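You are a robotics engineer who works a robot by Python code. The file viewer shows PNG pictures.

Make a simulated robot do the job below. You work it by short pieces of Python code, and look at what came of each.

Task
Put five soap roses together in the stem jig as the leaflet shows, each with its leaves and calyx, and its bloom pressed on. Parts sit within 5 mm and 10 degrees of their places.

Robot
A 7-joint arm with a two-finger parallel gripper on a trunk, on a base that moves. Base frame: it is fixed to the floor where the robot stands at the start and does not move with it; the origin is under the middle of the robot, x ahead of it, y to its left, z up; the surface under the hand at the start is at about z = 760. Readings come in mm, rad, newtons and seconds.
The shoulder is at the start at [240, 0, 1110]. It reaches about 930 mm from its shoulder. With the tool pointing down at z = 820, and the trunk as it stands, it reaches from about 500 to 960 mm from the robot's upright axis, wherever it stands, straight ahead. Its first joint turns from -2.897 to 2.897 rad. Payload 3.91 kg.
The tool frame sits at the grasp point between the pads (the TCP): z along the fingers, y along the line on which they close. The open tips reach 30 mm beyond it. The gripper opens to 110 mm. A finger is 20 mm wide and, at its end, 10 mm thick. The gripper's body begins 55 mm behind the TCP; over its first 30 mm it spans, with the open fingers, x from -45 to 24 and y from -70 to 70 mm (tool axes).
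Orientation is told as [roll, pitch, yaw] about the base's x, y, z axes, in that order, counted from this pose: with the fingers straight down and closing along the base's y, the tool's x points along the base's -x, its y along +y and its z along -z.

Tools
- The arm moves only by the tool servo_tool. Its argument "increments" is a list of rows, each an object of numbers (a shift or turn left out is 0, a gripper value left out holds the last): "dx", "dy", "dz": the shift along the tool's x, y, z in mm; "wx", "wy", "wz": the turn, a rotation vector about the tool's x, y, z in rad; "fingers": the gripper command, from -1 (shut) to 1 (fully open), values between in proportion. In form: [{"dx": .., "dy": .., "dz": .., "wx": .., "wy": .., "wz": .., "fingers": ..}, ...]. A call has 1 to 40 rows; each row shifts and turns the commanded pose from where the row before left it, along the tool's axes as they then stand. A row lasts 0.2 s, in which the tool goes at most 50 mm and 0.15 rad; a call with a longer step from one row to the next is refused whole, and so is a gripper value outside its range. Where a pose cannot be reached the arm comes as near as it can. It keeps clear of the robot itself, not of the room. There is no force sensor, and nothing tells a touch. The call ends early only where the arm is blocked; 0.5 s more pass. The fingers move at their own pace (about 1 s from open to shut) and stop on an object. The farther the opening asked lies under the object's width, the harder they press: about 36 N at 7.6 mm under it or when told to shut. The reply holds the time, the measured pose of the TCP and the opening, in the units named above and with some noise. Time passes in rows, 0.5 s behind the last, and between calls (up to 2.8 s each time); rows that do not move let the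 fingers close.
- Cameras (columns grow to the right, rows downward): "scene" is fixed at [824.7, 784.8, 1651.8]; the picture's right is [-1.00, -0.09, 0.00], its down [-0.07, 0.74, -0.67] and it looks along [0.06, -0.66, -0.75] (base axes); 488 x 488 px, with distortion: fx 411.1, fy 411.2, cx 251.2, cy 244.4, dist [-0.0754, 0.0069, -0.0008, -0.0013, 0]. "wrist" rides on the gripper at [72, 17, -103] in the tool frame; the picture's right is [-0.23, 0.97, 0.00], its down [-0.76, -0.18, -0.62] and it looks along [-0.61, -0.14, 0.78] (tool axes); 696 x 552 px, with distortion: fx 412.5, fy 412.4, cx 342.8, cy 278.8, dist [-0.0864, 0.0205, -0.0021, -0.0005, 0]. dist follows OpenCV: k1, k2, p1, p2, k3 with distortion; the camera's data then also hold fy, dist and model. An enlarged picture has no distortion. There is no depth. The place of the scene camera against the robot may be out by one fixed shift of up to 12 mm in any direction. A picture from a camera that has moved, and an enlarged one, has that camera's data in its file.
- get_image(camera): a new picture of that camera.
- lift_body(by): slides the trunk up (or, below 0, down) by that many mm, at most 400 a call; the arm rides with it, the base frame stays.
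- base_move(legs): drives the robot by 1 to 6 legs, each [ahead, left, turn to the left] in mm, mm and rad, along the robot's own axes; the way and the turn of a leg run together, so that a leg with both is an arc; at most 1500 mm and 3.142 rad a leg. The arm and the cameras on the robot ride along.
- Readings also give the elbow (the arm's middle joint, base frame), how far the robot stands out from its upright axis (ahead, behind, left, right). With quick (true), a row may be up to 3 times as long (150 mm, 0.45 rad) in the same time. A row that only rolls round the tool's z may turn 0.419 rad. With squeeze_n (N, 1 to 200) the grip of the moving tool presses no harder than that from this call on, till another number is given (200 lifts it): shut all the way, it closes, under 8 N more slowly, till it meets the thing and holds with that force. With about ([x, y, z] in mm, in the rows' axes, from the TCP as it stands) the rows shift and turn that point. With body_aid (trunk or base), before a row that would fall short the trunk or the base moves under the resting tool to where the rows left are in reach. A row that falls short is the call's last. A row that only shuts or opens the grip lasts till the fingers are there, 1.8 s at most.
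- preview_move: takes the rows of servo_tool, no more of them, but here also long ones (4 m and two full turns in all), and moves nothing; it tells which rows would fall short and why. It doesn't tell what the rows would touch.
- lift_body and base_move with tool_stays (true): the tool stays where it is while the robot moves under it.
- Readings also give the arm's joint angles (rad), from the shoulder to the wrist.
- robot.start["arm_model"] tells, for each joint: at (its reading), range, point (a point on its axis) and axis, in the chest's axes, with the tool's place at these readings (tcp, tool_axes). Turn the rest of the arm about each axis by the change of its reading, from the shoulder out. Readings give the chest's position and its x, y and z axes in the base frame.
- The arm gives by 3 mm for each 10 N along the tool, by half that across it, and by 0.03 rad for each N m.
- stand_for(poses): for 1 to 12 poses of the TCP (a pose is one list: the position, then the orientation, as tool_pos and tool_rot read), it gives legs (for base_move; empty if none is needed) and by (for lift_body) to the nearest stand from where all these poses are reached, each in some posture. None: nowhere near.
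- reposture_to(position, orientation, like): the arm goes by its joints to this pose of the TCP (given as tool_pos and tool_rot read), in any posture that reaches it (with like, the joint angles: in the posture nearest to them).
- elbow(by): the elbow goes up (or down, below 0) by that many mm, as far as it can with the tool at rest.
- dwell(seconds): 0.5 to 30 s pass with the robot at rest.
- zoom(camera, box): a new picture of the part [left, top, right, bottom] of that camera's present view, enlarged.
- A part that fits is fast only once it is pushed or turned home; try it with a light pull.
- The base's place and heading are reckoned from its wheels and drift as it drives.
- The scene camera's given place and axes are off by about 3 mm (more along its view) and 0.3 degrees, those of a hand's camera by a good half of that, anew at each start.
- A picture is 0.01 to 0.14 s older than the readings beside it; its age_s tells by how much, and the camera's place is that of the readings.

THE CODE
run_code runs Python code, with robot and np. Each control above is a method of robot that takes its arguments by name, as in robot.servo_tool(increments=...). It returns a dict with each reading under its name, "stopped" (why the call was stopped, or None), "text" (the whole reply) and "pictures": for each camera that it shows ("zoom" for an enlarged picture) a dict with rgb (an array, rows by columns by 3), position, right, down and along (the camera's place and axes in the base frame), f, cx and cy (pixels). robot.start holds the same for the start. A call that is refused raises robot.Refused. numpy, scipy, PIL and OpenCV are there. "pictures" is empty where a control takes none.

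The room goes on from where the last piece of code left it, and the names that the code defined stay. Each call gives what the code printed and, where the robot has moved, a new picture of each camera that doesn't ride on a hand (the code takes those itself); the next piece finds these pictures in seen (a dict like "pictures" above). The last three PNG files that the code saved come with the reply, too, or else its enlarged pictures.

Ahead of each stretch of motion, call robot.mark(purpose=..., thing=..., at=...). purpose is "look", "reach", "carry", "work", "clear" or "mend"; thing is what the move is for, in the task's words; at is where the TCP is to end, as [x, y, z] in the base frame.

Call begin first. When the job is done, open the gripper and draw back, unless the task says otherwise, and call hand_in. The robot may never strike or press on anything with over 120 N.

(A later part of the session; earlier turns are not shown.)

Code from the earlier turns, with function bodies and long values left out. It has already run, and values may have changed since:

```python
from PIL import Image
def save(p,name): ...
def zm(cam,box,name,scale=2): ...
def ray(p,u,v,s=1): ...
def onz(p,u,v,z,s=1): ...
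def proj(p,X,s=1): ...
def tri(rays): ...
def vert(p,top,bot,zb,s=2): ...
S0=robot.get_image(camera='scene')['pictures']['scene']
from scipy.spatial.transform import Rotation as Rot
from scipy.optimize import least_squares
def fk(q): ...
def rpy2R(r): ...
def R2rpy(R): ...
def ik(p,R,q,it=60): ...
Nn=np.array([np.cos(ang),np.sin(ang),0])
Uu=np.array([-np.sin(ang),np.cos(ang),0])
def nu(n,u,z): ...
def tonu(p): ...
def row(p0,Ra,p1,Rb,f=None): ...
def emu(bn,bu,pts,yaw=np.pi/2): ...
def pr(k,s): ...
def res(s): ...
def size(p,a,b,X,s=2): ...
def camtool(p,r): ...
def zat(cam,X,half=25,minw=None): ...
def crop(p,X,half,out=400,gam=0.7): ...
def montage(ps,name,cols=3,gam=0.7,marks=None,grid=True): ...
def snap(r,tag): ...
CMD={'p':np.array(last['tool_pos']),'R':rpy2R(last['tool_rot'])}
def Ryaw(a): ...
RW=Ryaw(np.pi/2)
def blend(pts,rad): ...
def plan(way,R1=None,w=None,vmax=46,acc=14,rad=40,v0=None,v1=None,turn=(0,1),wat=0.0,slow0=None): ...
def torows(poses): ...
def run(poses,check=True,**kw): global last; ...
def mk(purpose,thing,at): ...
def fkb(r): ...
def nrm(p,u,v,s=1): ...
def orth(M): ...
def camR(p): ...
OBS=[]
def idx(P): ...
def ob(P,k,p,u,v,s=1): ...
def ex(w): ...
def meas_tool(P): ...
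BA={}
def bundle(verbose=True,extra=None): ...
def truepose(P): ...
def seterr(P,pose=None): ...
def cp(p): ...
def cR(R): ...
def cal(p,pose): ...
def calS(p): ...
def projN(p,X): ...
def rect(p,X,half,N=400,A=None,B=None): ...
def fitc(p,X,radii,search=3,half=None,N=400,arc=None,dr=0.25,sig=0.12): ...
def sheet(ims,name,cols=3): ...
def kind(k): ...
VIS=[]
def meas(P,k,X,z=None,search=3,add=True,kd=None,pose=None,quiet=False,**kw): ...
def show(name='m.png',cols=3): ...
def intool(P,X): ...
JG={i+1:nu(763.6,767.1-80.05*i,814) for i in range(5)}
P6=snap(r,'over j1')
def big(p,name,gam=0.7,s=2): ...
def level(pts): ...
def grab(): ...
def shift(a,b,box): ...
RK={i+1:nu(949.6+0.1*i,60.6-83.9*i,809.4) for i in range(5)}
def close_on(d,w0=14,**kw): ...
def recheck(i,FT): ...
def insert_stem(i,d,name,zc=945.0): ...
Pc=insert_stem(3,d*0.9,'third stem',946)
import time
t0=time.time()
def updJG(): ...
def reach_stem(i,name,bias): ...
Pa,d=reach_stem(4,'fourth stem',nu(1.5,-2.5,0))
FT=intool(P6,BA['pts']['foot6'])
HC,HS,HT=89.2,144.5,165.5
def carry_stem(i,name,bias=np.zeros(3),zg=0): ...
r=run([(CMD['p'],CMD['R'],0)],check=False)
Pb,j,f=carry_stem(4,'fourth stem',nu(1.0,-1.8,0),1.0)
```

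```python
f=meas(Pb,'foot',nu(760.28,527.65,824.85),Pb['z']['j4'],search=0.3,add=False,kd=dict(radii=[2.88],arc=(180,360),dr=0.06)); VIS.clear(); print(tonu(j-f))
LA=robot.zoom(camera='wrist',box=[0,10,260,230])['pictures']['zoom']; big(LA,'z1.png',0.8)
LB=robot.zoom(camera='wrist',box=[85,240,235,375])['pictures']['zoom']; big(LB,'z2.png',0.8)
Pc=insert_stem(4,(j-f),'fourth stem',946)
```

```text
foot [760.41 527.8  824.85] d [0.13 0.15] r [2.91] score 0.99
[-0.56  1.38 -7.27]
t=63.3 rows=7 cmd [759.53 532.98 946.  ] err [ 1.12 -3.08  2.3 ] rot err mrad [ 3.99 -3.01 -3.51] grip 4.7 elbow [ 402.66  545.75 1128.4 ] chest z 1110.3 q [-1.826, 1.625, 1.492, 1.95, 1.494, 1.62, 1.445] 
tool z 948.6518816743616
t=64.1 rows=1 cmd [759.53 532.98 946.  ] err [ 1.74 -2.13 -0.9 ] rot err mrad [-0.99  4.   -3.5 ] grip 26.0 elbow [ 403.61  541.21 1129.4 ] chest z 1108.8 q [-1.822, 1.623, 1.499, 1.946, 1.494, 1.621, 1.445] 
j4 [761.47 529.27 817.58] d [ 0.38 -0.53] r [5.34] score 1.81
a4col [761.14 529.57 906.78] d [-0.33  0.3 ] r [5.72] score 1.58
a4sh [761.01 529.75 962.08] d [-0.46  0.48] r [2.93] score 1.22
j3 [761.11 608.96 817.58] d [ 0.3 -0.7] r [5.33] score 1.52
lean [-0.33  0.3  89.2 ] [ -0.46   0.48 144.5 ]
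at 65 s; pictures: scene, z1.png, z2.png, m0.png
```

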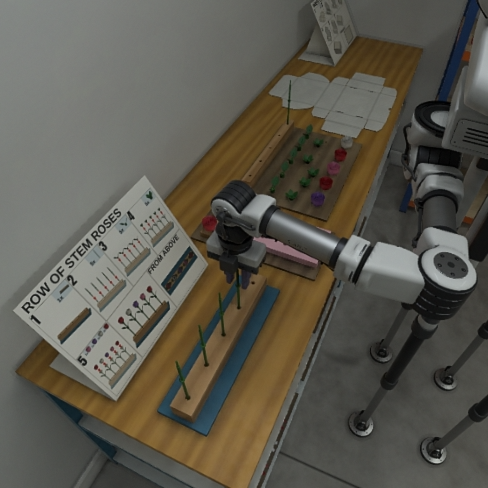

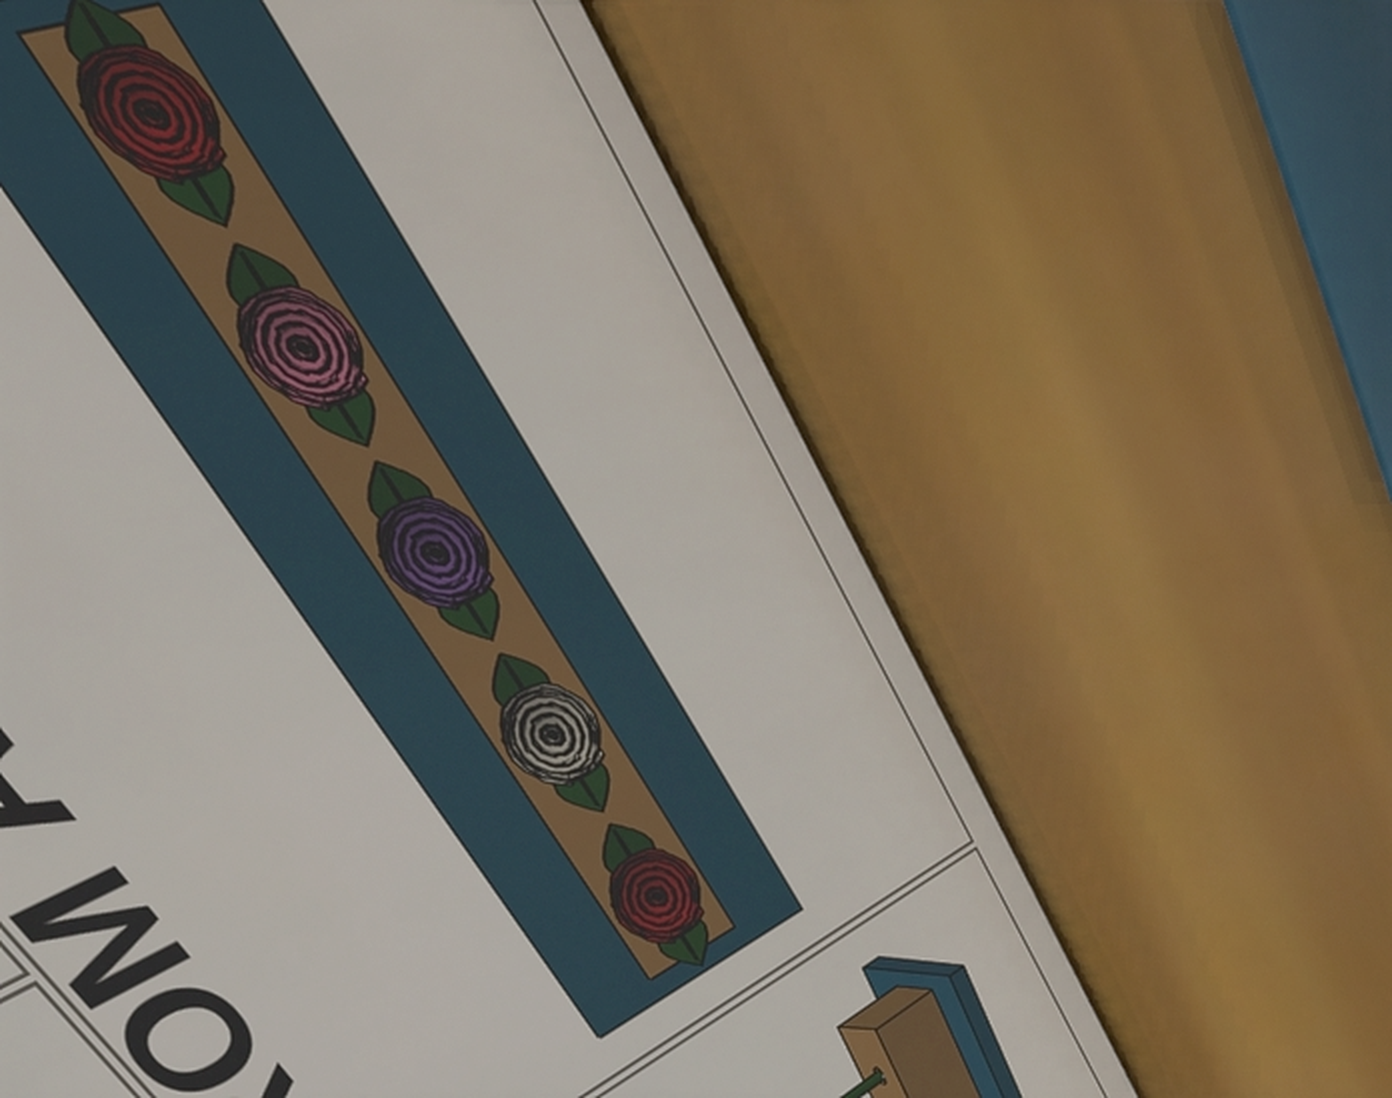

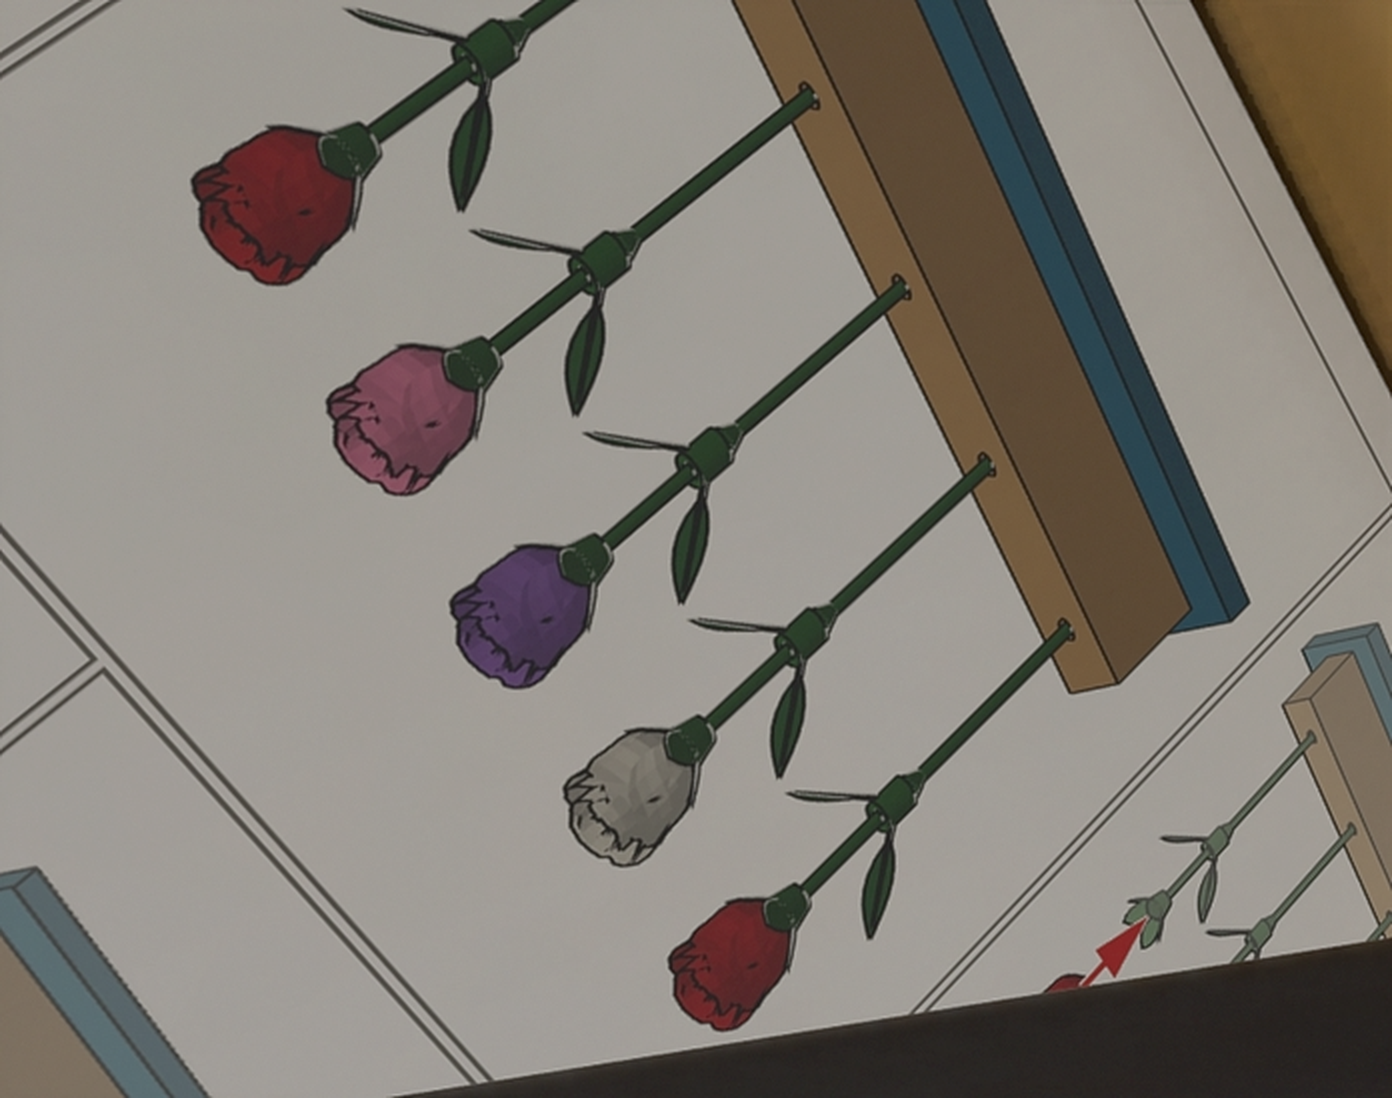

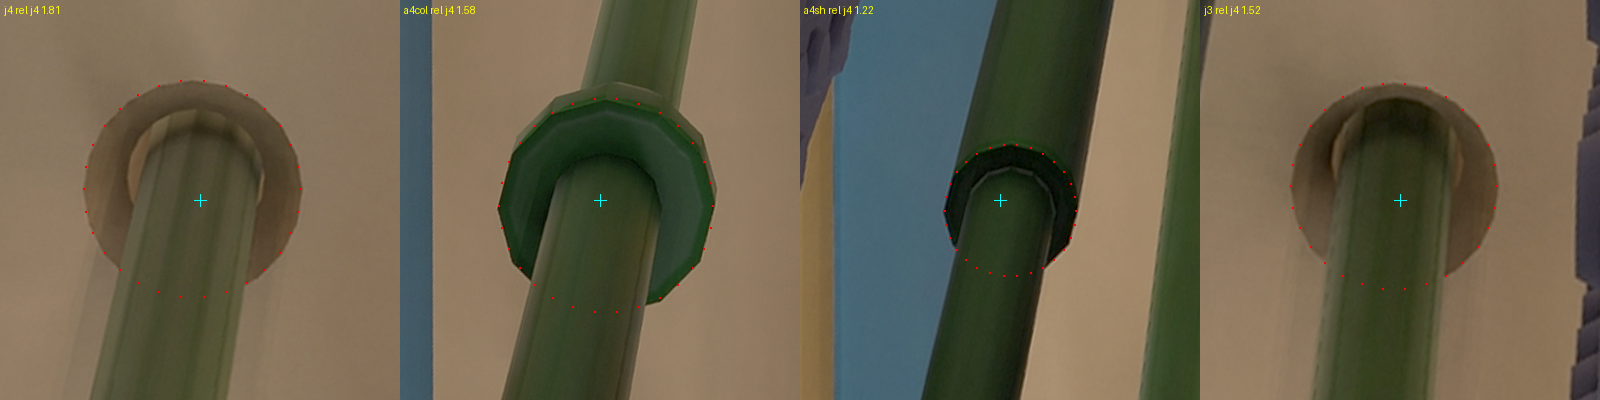

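```python
Pa,d=reach_stem(5,'fifth stem',nu(2.3,-2.0,0)); save(Pa['w'],'w.png'); print(tonu(d))
```

```text
t=70.2 rows=26 cmd [ 948.59 -273.32  945.5 ] err [ 2.21 -2.57 -2.4 ] rot err mrad [-1.   0.  -2.5] grip 26.0 elbow [ 782.65   48.17 1151.1 ] chest z 1108.5 q [0.3, 1.702, 1.707, 0.901, 1.384, 1.545, 0.382] 
r5 [ 950.36 -275.27  808.86] d [-0.54  0.05] r [5.04] score 1.81
s5col [ 950.3  -275.06  903.36] d [-0.06  0.21] r [5.69] score 1.61
s5sh [ 950.3  -275.13  958.66] d [-0.06  0.15] r [2.92] score 1.50
l5 [ 870.56 -275.69  783.5 ] d [ 0.76 -0.59] r [7.39 3.56] score 1.19
in tool [ -1.33   0.52 134.65] [-1.34  0.59 40.15] [ -1.15   0.6  -15.15]
[-0.53  1.22  0.  ]
at 70 s; pictures: scene, m.png, w.png
```

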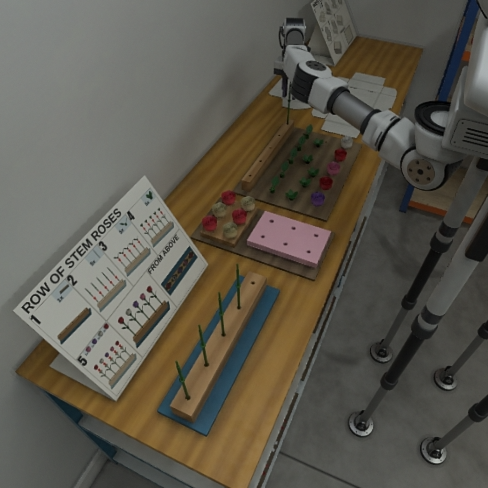

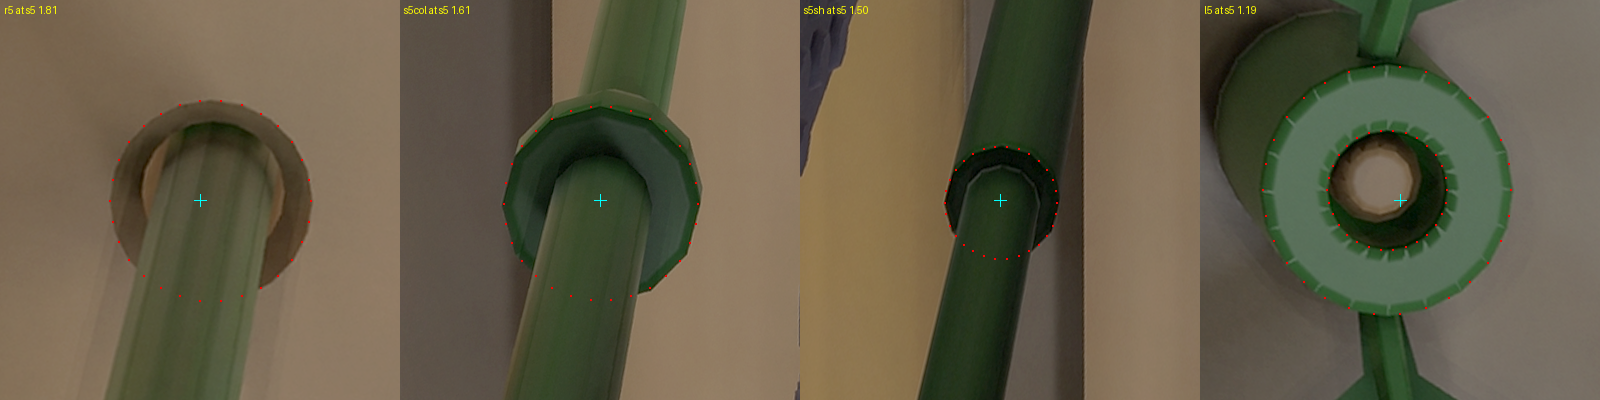

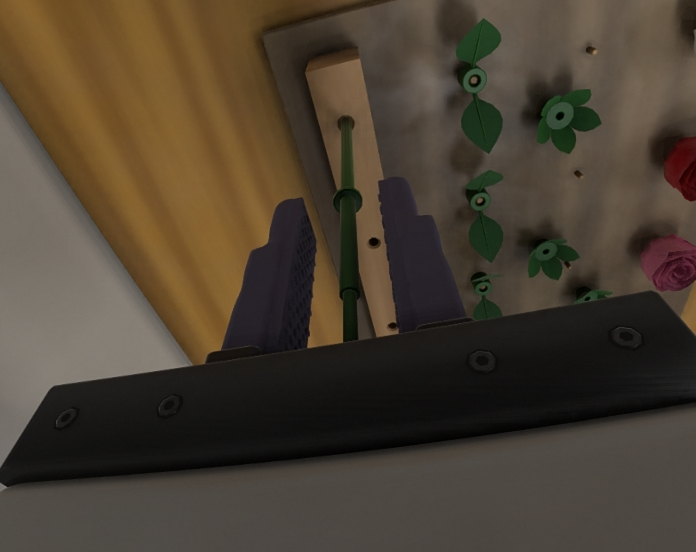

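```python
for k in ('c5','c4','l4'): meas(Pa,k,BA['pts'][k],search=2.5,quiet=True)
meas(Pa,'r4',RK[4],search=2.5,arc=(0,356)); VIS.clear()
r=run([(CMD['p'],CMD['R'],0)],check=False)
assert 3.5<r['grip_width']<7
Pb,j,f=carry_stem(5,'fifth stem',nu(1.3,-1.3,0),-1.0); save(Pb['w'],'w.png')
```

```text
r4 [ 950.09 -191.8   809.4 ] d [ 0.19 -0.7 ] r [5.03] score 1.07
t=71.2 rows=1 cmd [ 948.59 -273.32  945.5 ] err [ 2.27 -2.44 -1.9 ] rot err mrad [-1.   0.  -2.5] grip 4.7 elbow [ 782.65   48.17 1151.1 ] chest z 1108.5 q [0.3, 1.702, 1.705, 0.901, 1.382, 1.546, 0.382] 
t=76.4 rows=24 cmd [760.04 451.18 996.28] err [ 1.93  0.68 -0.18] rot err mrad [ 0.  -0.  -2.5] grip 4.6 elbow [ 414.48  537.7  1161.3 ] chest z 1110.8 q [-1.784, 1.703, 1.395, 2.108, 1.365, 1.651, 1.227] 
j5 [760.93 449.21 817.58] d [-0.4  -0.67] r [5.34] score 1.66
foot [760.4  446.63 824.48] d [-1.9  -4.52] r [2.94] score 1.91
foot in tool [  4.53   2.19 171.7 ] hole-foot [ 0.53  2.58 -6.89]
at 76 s; pictures: scene, m.png, w.png
```

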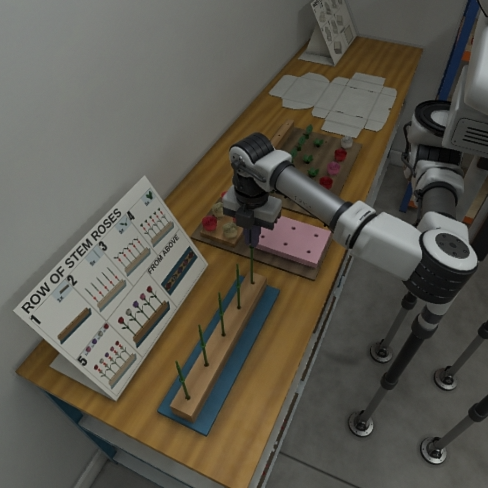

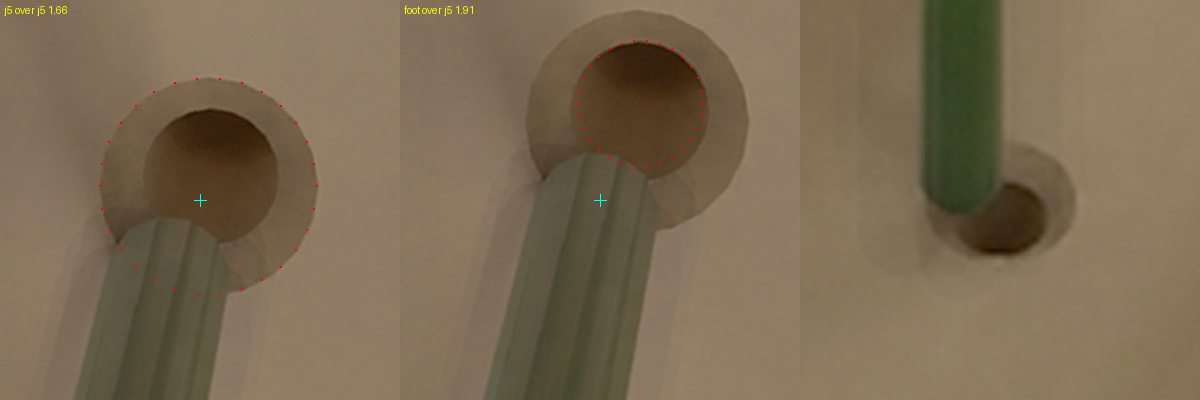

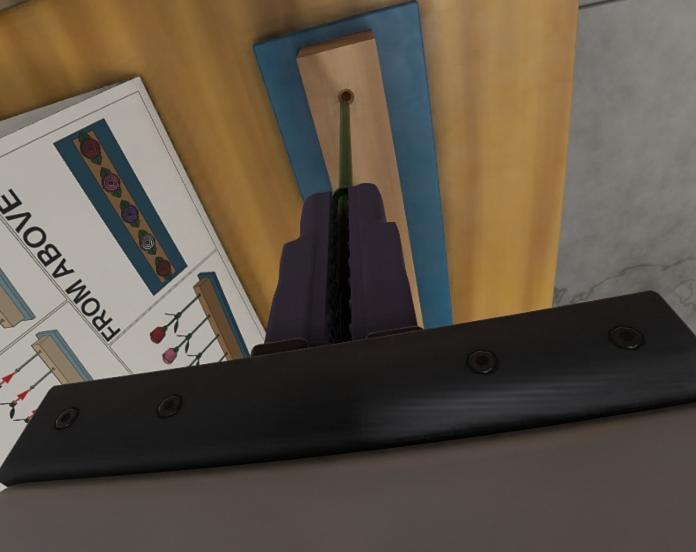

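```python
f=meas(Pb,'foot',nu(762.35,451.75,824.48),Pb['z']['j5'],search=0.3,add=False,kd=dict(radii=[2.88],arc=(180,360),dr=0.06)); VIS.clear(); print(tonu(j-f))
T=CMD['p']+(j-f)*[1,1,0]+[0,0,-2.5]; mk('carry','fifth stem',T)
r=run([(T,CMD['R'],0)],check=False)
p,R=meas_tool(Pb); d=recheck(5,R.T@(f-p))
if np.linalg.norm(d[:2])<1.8: Pc=insert_stem(5,d*0.8,'fifth stem',944); save(Pc['w'],'w.png')
```

```text
foot [762.53 451.86 824.48] d [0.18 0.11] r [2.94] score 0.81
[-1.59 -2.66 -6.9 ]
t=76.9 rows=1 cmd [758.45 448.52 993.78] err [3.06 0.74 0.52] rot err mrad [ 0.  -0.  -2.5] grip 4.6 elbow [ 413.28  539.92 1164.9 ] chest z 1110.8 q [-1.789, 1.702, 1.396, 2.121, 1.368, 1.649, 1.22] 
j5 [761.39 449.89 817.58] d [0.05 0.01] r [5.34] score 1.82
foot [760.63 449.89 822.68] d [ 0.05 -0.07] r [2.89] score 0.77
hole-foot [ 0.76 -0.   -5.1 ]
t=78.6 rows=7 cmd [759.05 448.52 944.  ] err [-0.14 -1.86  2.6 ] rot err mrad [ 3.   -5.   -1.51] grip 4.8 elbow [ 410.65  540.17 1141.  ] chest z 1109.9 q [-1.792, 1.648, 1.497, 2.155, 1.471, 1.587, 1.204] 
tool z 947.5519647461648
t=79.6 rows=1 cmd [759.05 448.52 944.  ] err [ 0.61 -0.97  1.8 ] rot err mrad [-1.99  4.   -2.5 ] grip 26.2 elbow [ 413.26  543.62 1138.9 ] chest z 1110.8 q [-1.787, 1.646, 1.504, 2.152, 1.47, 1.588, 1.206] 
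j5 [760.07 450.17 817.58] d [-1.27  0.29] r [5.35] score 1.77
a5col [759.79 451.67 906.78] d [-0.28  1.5 ] r [5.74] score 1.55
a5sh [759.81 452.35 962.08] d [-0.26  2.17] r [2.97] score 1.08
j4 [759.83 530.28 817.58] d [-1.27  0.48] r [5.35] score 1.66
lean [-0.28  1.5  89.2 ] [ -0.26   2.17 144.5 ]
at 80 s; pictures: scene, m.png, m0.png, w.png
```

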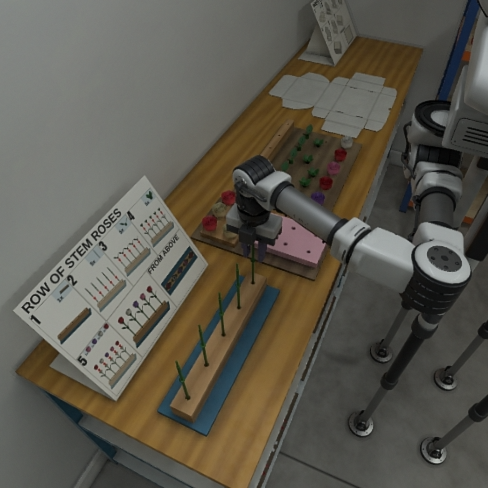

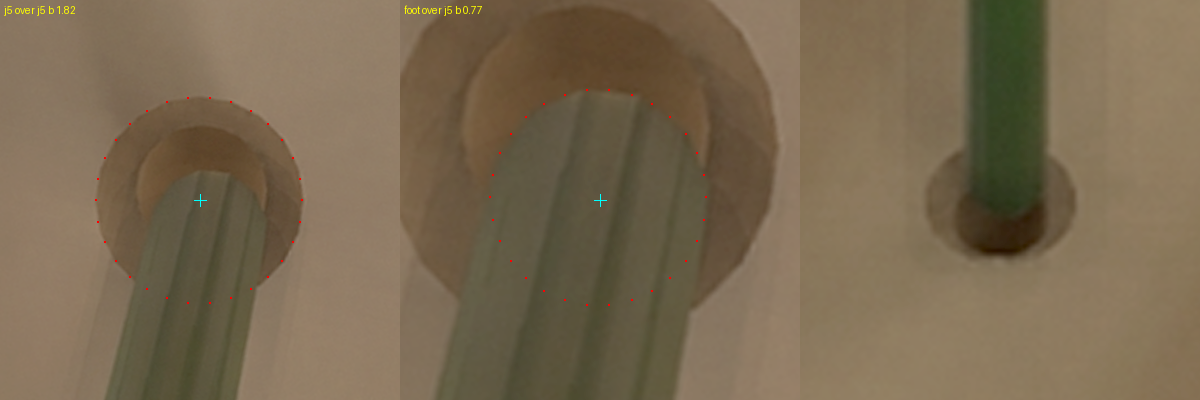

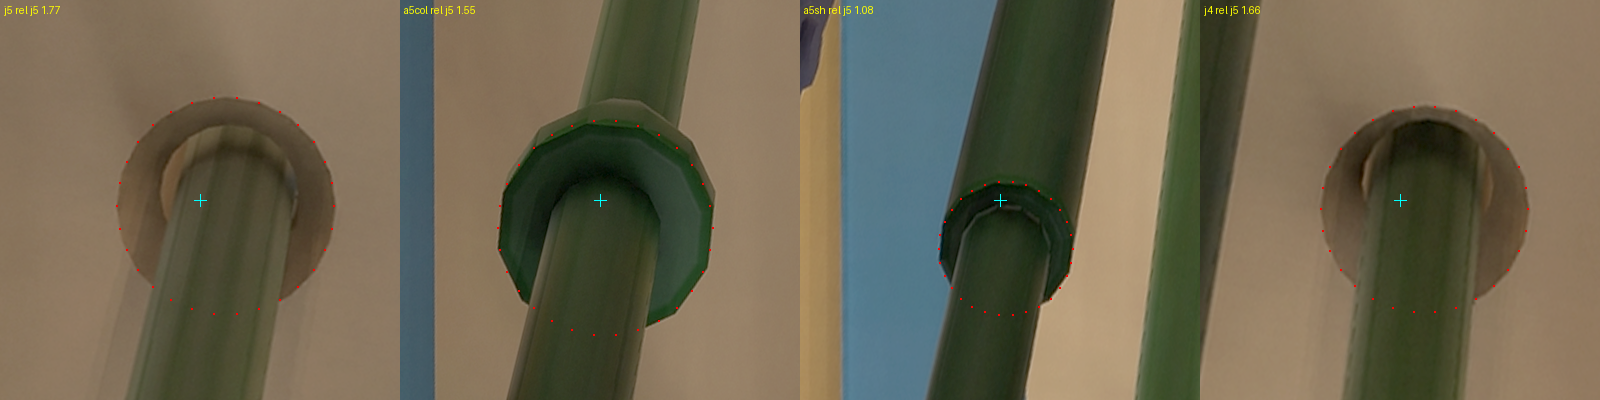

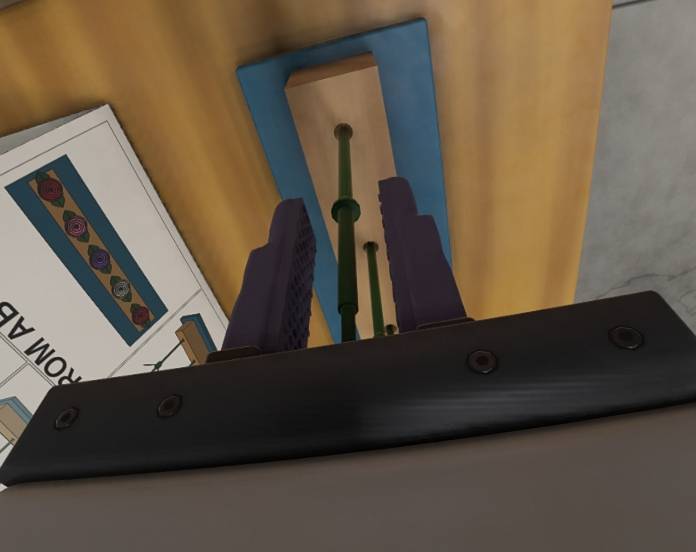

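```python
mk('clear','fifth stem',CMD['p']+[0,0,55])
r=robot.lift_body(by=55); print(r['text']); last=r
CMD['p']=CMD['p']+[0,0,55]
P=snap(r,'lifted'); p,R=meas_tool(P); print(tonu(p),tonu(CMD['p']),tonu(Rot.from_matrix(R@CMD['R'].T).as_rotvec())*1000)
j=meas(P,'j5',JG[5],search=3,arc=(150,390)); meas(P,'j4',JG[4],search=3,arc=(150,390))
a=meas(P,'a5col',j+[0,0,HC],search=3.5,add=False); b=meas(P,'a5sh',j+[0,0,HS],search=4.5,add=False); print(tonu(a-j),tonu(b-j))
show(cols=4); save(P['w'],'w.png')
# elbow's way to the first leaves, by the least joint motion
def sim(poses,r):
    q=np.array(r['joint angles']); A=np.array(r['chest axes']).T; c=np.array(r['chest position']); out=[]
    for p,R,_ in poses:
        p=A.T@(p-c); R=A.T@R
        for k in range(4):
            Pq,Rq,pts,axs=fk(q); e=np.r_[(p-Pq)/300,Rot.from_matrix(R@Rq.T).as_rotvec()]
            J=np.vstack([np.cross(axs,Pq-pts).T/300,axs.T]); q=q+np.linalg.pinv(J)@e
        out.append(tonu(c+A@fk(q)[2][3]))
    return np.array(out),q
T=nu(870,60.5,803); ps=plan([np.r_[CMD['p'][:2],1040],np.r_[T[:2],1040]*[1,1,0]+[0,0,900],T],RW,w=34,rad=40)
print(sim(ps,r)[0][::2])
```

```text
time_s: 81.0
tool_pos: [865.9, 171.1, 998.0]
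tool_rot: [0.004, 0.002, 1.232]
grip_width: 26.2
joint angles: [-1.789, 1.653, 1.501, 2.15, 1.463, 1.587, 1.206]
elbow: [569.9, 379.1, 1193.0]
trunk travel left (down, up): [-680.0, 2.0]
robot x, y, heading: [261.7, 105.3, -0.335]
stands out: [601.0, 340.0, 422.0, 340.0]
chest position: [397.4, 58.1, 1162.2]
chest axes: [[0.9437, -0.3309, -0.0002], [0.3309, 0.9437, -0.0001], [0.0002, 0.0, 1.0]]
[760.71 446.85 998.54] [759.05 448.52 999.  ] [-2.19  4.02 -2.19]
j5 [761.7  449.64 817.58] d [ 0.36 -0.25] r [5.32] score 1.94
j4 [761.48 529.44 817.58] d [ 0.38 -0.36] r [5.32] score 1.75
a5col [761.42 449.87 906.78] d [-0.27  0.24] r [5.71] score 1.69
a5sh [761.39 449.95 962.08] d [-0.31  0.32] r [2.94] score 1.43
[-0.27  0.24 89.2 ] [ -0.31   0.32 144.5 ]
[[ 410.89  542.66 1201.33]
 [ 448.36  544.3  1210.52]
 [ 521.89  539.03 1204.54]
 [ 607.66  512.78 1193.58]
 [ 688.44  462.67 1176.54]
 [ 746.63  400.86 1149.58]
 [ 750.87  389.61 1113.36]]
at 81 s; pictures: scene, m.png, w.png
```

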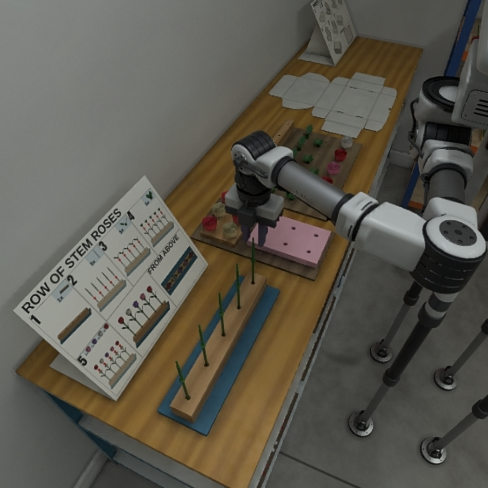

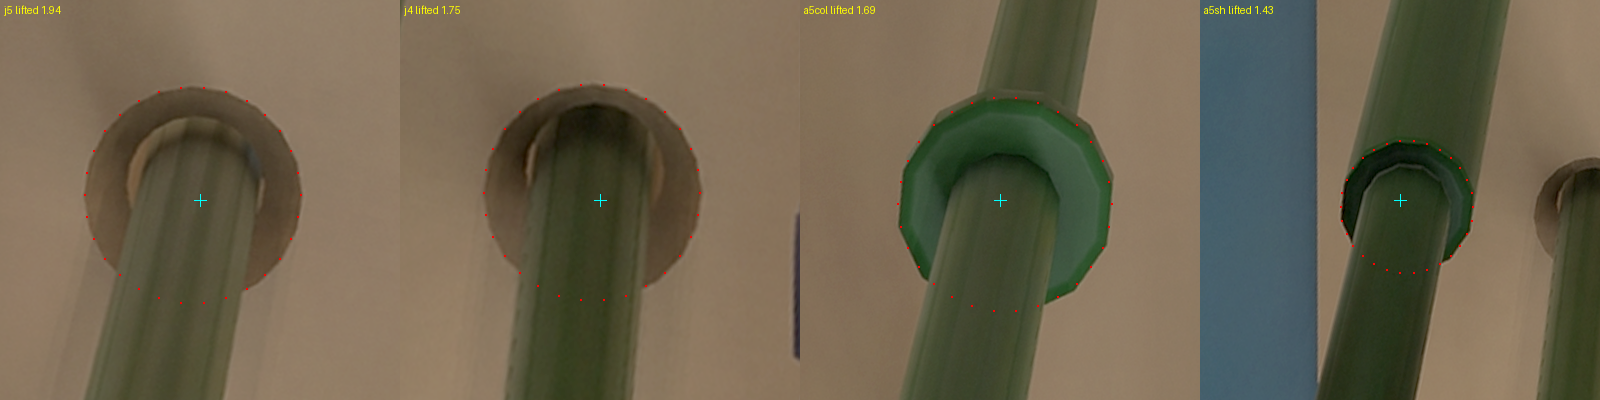

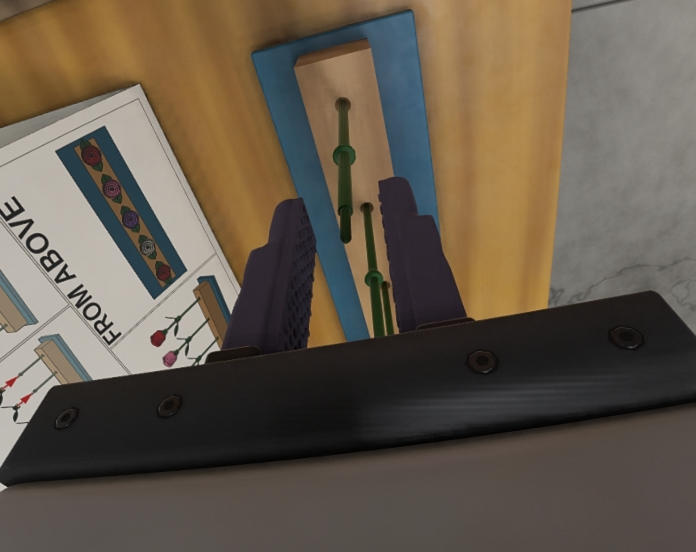

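```python
bundle(extra=level,verbose=False); print(BA['c'],BA['x'][3:18]); updJG()
LV={i:BA['pts'][f'l{i}'].copy() for i in range(1,6)}; print([tonu(v) for v in LV.values()])
print([tonu(BA['pts'][f'c{i}']) for i in range(1,6)])
def reach_leaf(i,name,bias,zup=1035):
    T=np.r_[LV[i][:2],LV[i][2]+20.5]-bias; p=CMD['p']; mk('reach',name,T)
    way=[np.r_[p[:2],zup]]
    if tonu(p)[1]>470: way.append(nu(785,400,zup))
    way+=[np.r_[T[:2],880],T]
    r=run(plan(way,RW,w=30,rad=[22]+[60]*(len(way)-3)+[45],acc=11,v1=3,turn=(0.2,0.8)))
    P=snap(r,f'at l{i}'); p,R=meas_tool(P)
    l=meas(P,f'l{i}',LV[i],search=3.5); print('in tool',R.T@(l-p),'tool',tonu(p))
    return P,l-p
Pa,d=reach_leaf(1,'first leaves',nu(1.0,-1.5,0)); save(Pa['w'],'w.png'); print(tonu(d)); 
z=zat('scene',LV[1]+[11,4,12],minw=60); big(z,'z1.png'); show()
```

```text
[  73.4    15.93 -103.3 ] [  0.52   1.05   0.2  -11.85  -4.18 -11.84  -2.67  -0.87   1.62  -4.34  -2.03   3.77  -0.29   0.12  -0.03]
1 [760.26 769.47 817.38]
2 [760.49 689.59 817.39]
3 [760.7  609.63 817.37]
4 [760.99 529.74 817.39]
5 [761.23 449.77 817.38]
[array([869.52,  60.65, 782.93]), array([869.83, -23.25, 782.87]), array([ 869.97, -107.47,  782.84]), array([ 870.28, -191.49,  782.89]), array([ 870.51, -275.51,  782.84])]
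[array([801.24,  68.65, 778.92]), array([784.42,  -7.74, 778.85]), array([776.16, -69.3 , 778.86]), array([ 817.79, -131.52,  778.87]), array([ 815.46, -241.22,  778.91])]
t=84.4 rows=15 cmd [868.52  62.15 803.43] err [-2.93 -2.15 -0.03] rot err mrad [-1.99  6.   -2.51] grip 29.9 elbow [ 745.47  384.22 1098.7 ] chest z 1170.6 q [-0.707, 1.405, 1.888, 1.96, 1.847, 1.347, 0.262] 
l1 [869.43  61.22 782.93] d [-0.09  0.56] r [7.45 3.57] score 1.01
in tool [-0.75 -3.75 21.34] tool [865.79  60.52 804.29]
[  3.64   0.7  -21.36]
at 84 s; pictures: scene, w.png, z1.png, m.png
```

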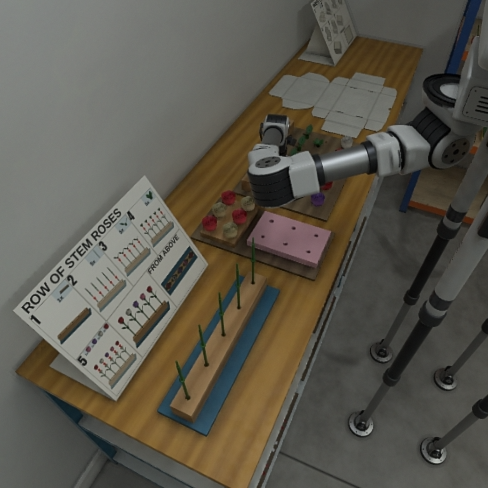

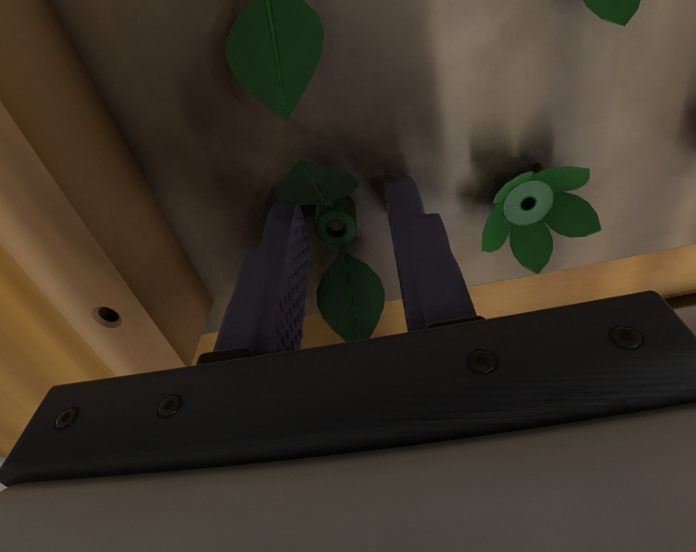

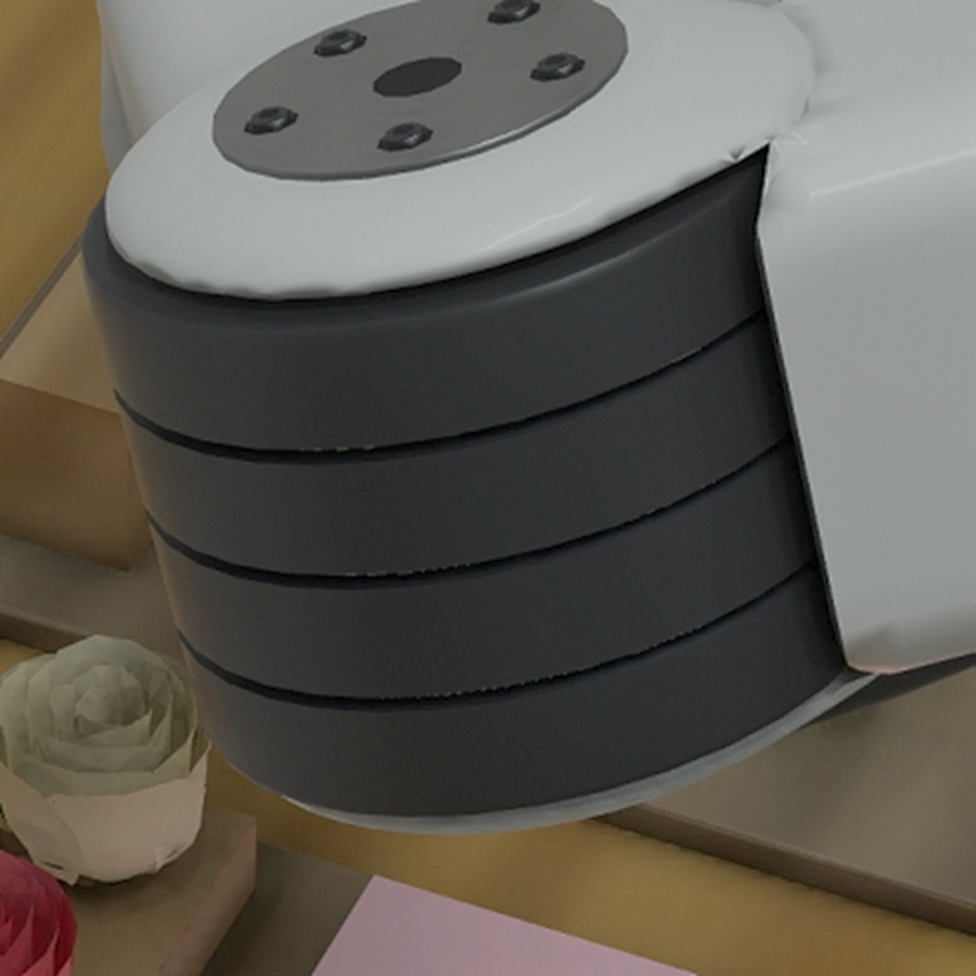

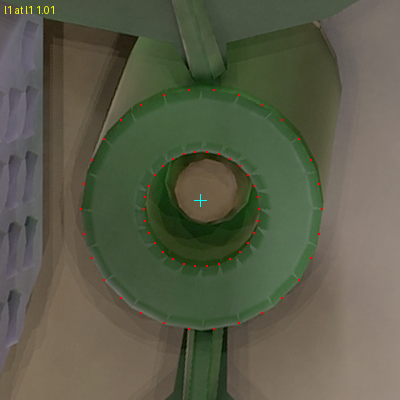

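```python
def localize(P,ks=None):
    i=idx(P); obs=[o for o in OBS if o[0]==i and o[1] in BA['pts'] and (ks is None or o[1] in ks)]; p0,R0_=meas_tool(P)
    def f(x):
        p=p0+x[:3]; R=ex(x[3:]/1000)@R0_; c=p+R@BA['c']; M=R@BA['Rc']; out=[]
        for _,k,xy in obs:
            q=M.T@(BA['pts'][k]-c); out+=list((q[:2]/q[2]-xy)*q[2]/0.12)
        return np.r_[out,x[:3]/0.8,x[3:]/1.0]
    s=least_squares(f,np.zeros(6)); pose=(p0+s.x[:3],ex(s.x[3:]/1000)@R0_); BA['tools'][i]=pose
    print('localized',tonu(pose[0]),'shift',tonu(s.x[:3]),'res',np.abs(s.fun[:-6]).max().round(1),[o[1] for o in obs]); return pose
meas(Pa,'c1',BA['pts']['c1'],search=2); meas(Pa,'r1',BA['pts']['r1'],search=2,arc=(0,356))
localize(Pa); print(intool(Pa,LV[1]))
q=cal(Pa['w'],truepose(Pa)); VIS.append(Image.fromarray((255*(rect(q,LV[1]+[0,0,26],50)/255.)**0.6).astype(np.uint8)))
show()
for a in [(301,160),(354,342)]: print(tonu(onz(q,*a,809)-LV[1]))
print(last['text'])
```

```text
c1 [801.14  69.17 778.92] d [-0.09  0.52] r [8.8  2.56] score 1.48
r1 [949.6   61.53 808.78] d [0.04 0.67] r [5.04] score 1.90
localized [865.88  60.   804.2 ] shift [ 0.09 -0.52 -0.09] res 0.3 ['l1', 'c1', 'r1']
[-0.7  -3.75 21.25]
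[ -0.33 -36.86  26.07]
[ 0.89 30.72 26.07]
time_s: 84.4
tool_pos: [836.9, -229.0, 803.4]
tool_rot: [0.006, 0.002, 1.232]
grip_width: 29.9
joint angles: [-0.707, 1.405, 1.888, 1.96, 1.847, 1.347, 0.262]
elbow: [830.5, 116.7, 1098.7]
joints allow a turn about the tool's z of: [2.793, -3.665]
trunk travel left (down, up): [-680.0, 2.0]
robot x, y, heading: [261.7, 105.2, -0.335]
stands out: [708.0, 340.0, 340.0, 340.0]
chest position: [396.4, 58.1, 1170.6]
chest axes: [[0.9437, -0.3309, 0.0], [0.3309, 0.9437, 0.0], [0.0, 0.0, 1.0]]
at 84 s; pictures: m.png
```

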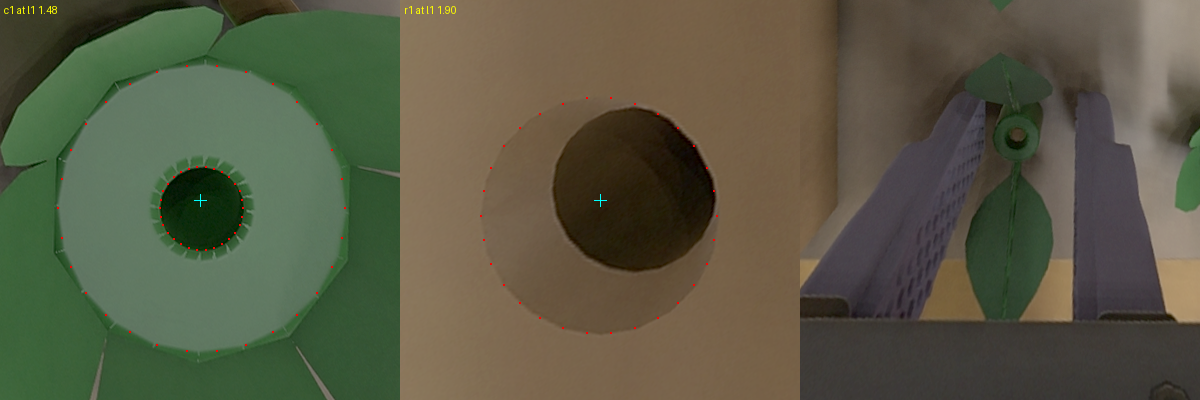

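```python
def grip_at(P,X,ztool,w0,**kw):
    p,R=truepose(P); T=CMD['p']+np.r_[(X-p)[:2],ztool-p[2]]
    return run([(T,CMD['R'],w0),(T,CMD['R'],w0),(T,CMD['R'],0)],check=False,**kw)
r=grip_at(Pa,LV[1],802.3,21)
Ph=snap(r,'hold l1'); save(Ph['w'],'w.png')
meas(Ph,'c1',BA['pts']['c1'],search=2); meas(Ph,'r1',BA['pts']['r1'],search=2,arc=(0,356)); localize(Ph)
l=meas(Ph,'l1',LV[1],search=2,add=False); SL=intool(Ph,l); print('sleeve top in tool',SL); show('m0.png')
ps=[]
for i in range(1,6):
    X=JG[i]+[0,0,HT-8]; z=calS(zat('scene',X-(BA['cams']['S'][0]-S0['position']),minw=60)); ps.append(crop(z,X,16,400))
montage(ps,'m.png',cols=5,marks=[[proj(p,JG[i+1]+[0,0,HT]),proj(p,JG[i+1]+[0,0,HS])] for i,p in enumerate(ps)]); MT=ps
```

```text
t=86.2 rows=3 cmd [872.16  62.81 801.53] err [-1.22 -2.95  1.57] rot err mrad [-1.99  4.   -2.5 ] grip 13.0 elbow [ 745.47  384.22 1098.7 ] chest z 1170.7 q [-0.705, 1.405, 1.887, 1.948, 1.843, 1.344, 0.272] 
c1 [801.43  67.54 778.92] d [ 0.19 -1.12] r [8.78 2.56] score 1.53
r1 [949.47  59.93 808.78] d [-0.09 -0.93] r [5.02] score 1.83
localized [870.2   61.19 804.35] shift [-0.07  0.87  0.22] res 0.5 ['c1', 'r1']
l1 [870.09  60.56 782.93] d [ 0.57 -0.09] r [7.5  3.55] score 0.74
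sleeve top in tool [ 0.58  0.03 21.42]
at 86 s; pictures: scene, w.png, m0.png, m.png
```

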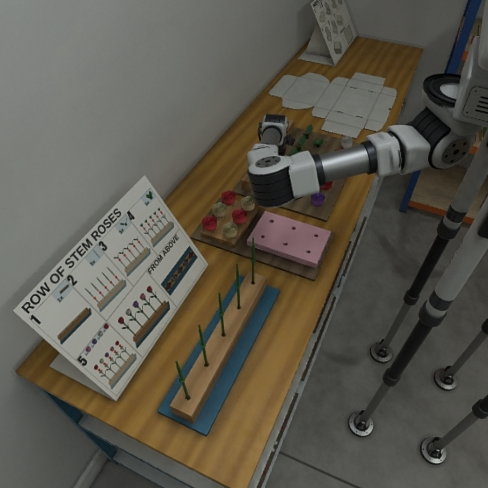

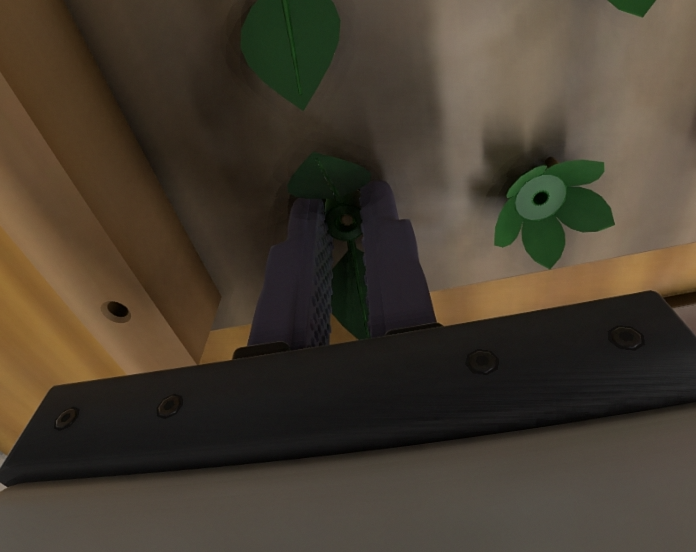

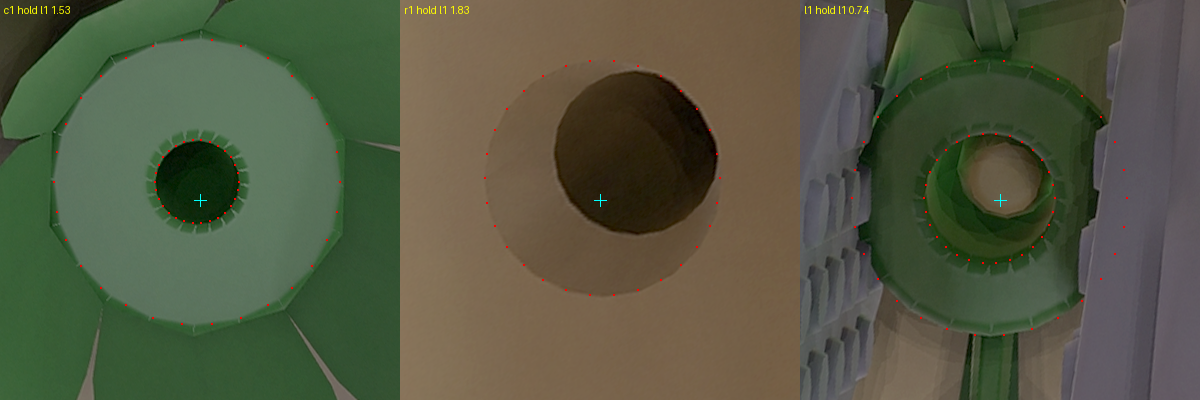

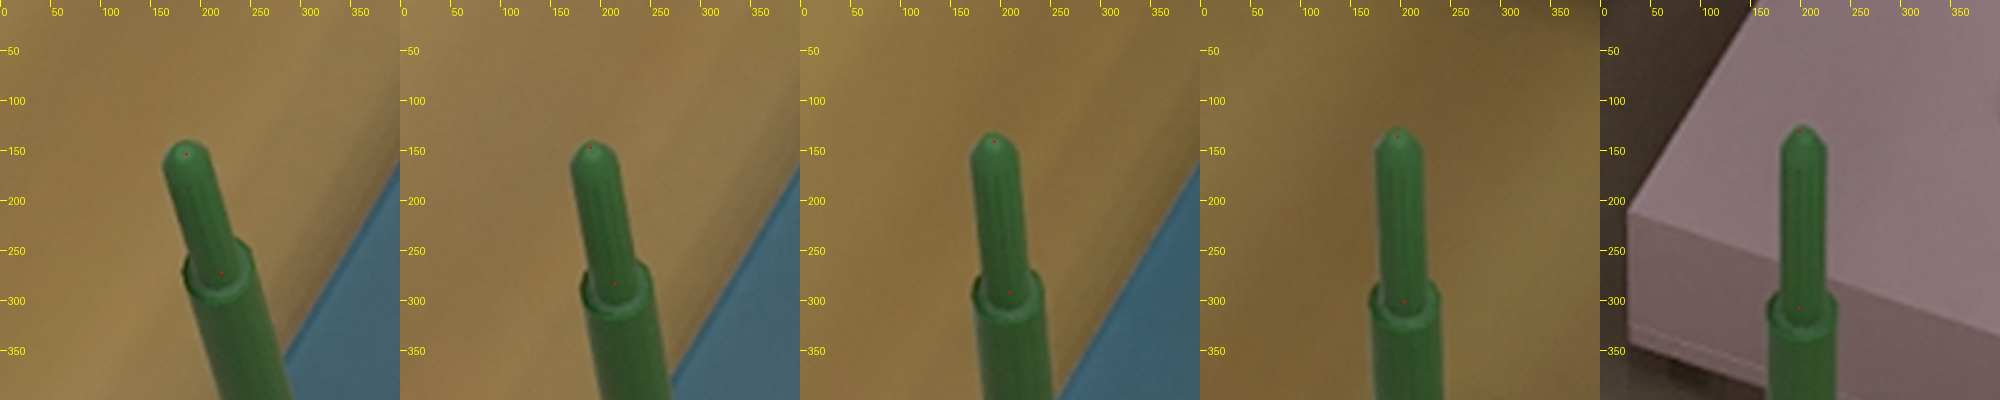

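```python
def over_stem(i,name,ztool,bias,R1=None,zt=1050,lift=28,**kw):
    p=CMD['p']; T=np.r_[JG[i][:2],ztool]-bias; mk('carry',name,T)
    way=[p+[0,0,lift+45]]
    if i<5: way+=[nu(785,370,zt),np.r_[T[:2],zt],T]; rad=[45,70,zt-T[2]-3]
    else: way+=[np.r_[T[:2],zt]-Uu*70,np.r_[T[:2],zt],T]; rad=[45,35,zt-T[2]-3]
    return run(plan(way,RW if R1 is None else R1,w=0,rad=rad,slow0=(14,10),acc=11,v1=2.5,turn=(0.15,0.8)),**kw)
def see_stem(P,i,hid=False):
    j=meas(P,f'j{i}',JG[i],search=3,arc=(150,390),quiet=True); a=meas(P,f'a{i}col',j+[0,0,HC],search=2,add=False,quiet=True)
    print('hole',tonu(j-JG[i])[:2],'collar lean',tonu(a-j)[:2]); return j,a
def sview(X,half=22):
    z=calS(zat('scene',X-(BA['cams']['S'][0]-S0['position']),minw=60)); q=crop(z,X,half); VIS.append(Image.fromarray((255*(q['rgb']/255.)**0.6).astype(np.uint8))); return q
def see_sleeve(P,i):
    p,R=truepose(P); j,a=see_stem(P,i); l=meas(P,'l',p+R@SL,search=1.2,add=False,quiet=True,radii=[3.55],dr=0.1)
    b=l+R@[0,0,14]; sview(JG[i]+[0,0,HT-5]); show(cols=4)
    d=a-b; print('sleeve in tool',R.T@(l-p),'stem - sleeve',tonu(d)[:2],'sleeve bottom over tip %.1f'%(b[2]-JG[i][2]-HT)); return d*[1,1,0]
r=over_stem(1,'first leaves',1024.5,nu(1.5,-0.5-0.6,0))
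P=snap(r,'l over 1'); save(P['w'],'w.png'); d=see_sleeve(P,1)
```

```text
t=91.2 rows=23 cmd [ 758.76  770.57 1024.5 ] err [ 0.72 -1.88 -1.5 ] rot err mrad [-1.99  4.   -2.5 ] grip 13.0 elbow [ 475.48  544.72 1197.9 ] chest z 1170.3 q [-1.607, 1.644, 1.52, 1.031, 1.536, 1.656, 2.147] 
hole [-0.57 -0.12] collar lean [0.35 0.04]
sleeve in tool [ 0.52 -0.02 21.42] stem - sleeve [1.89 0.92] sleeve bottom over tip 4.9
at 91 s; pictures: scene, w.png, m.png
```

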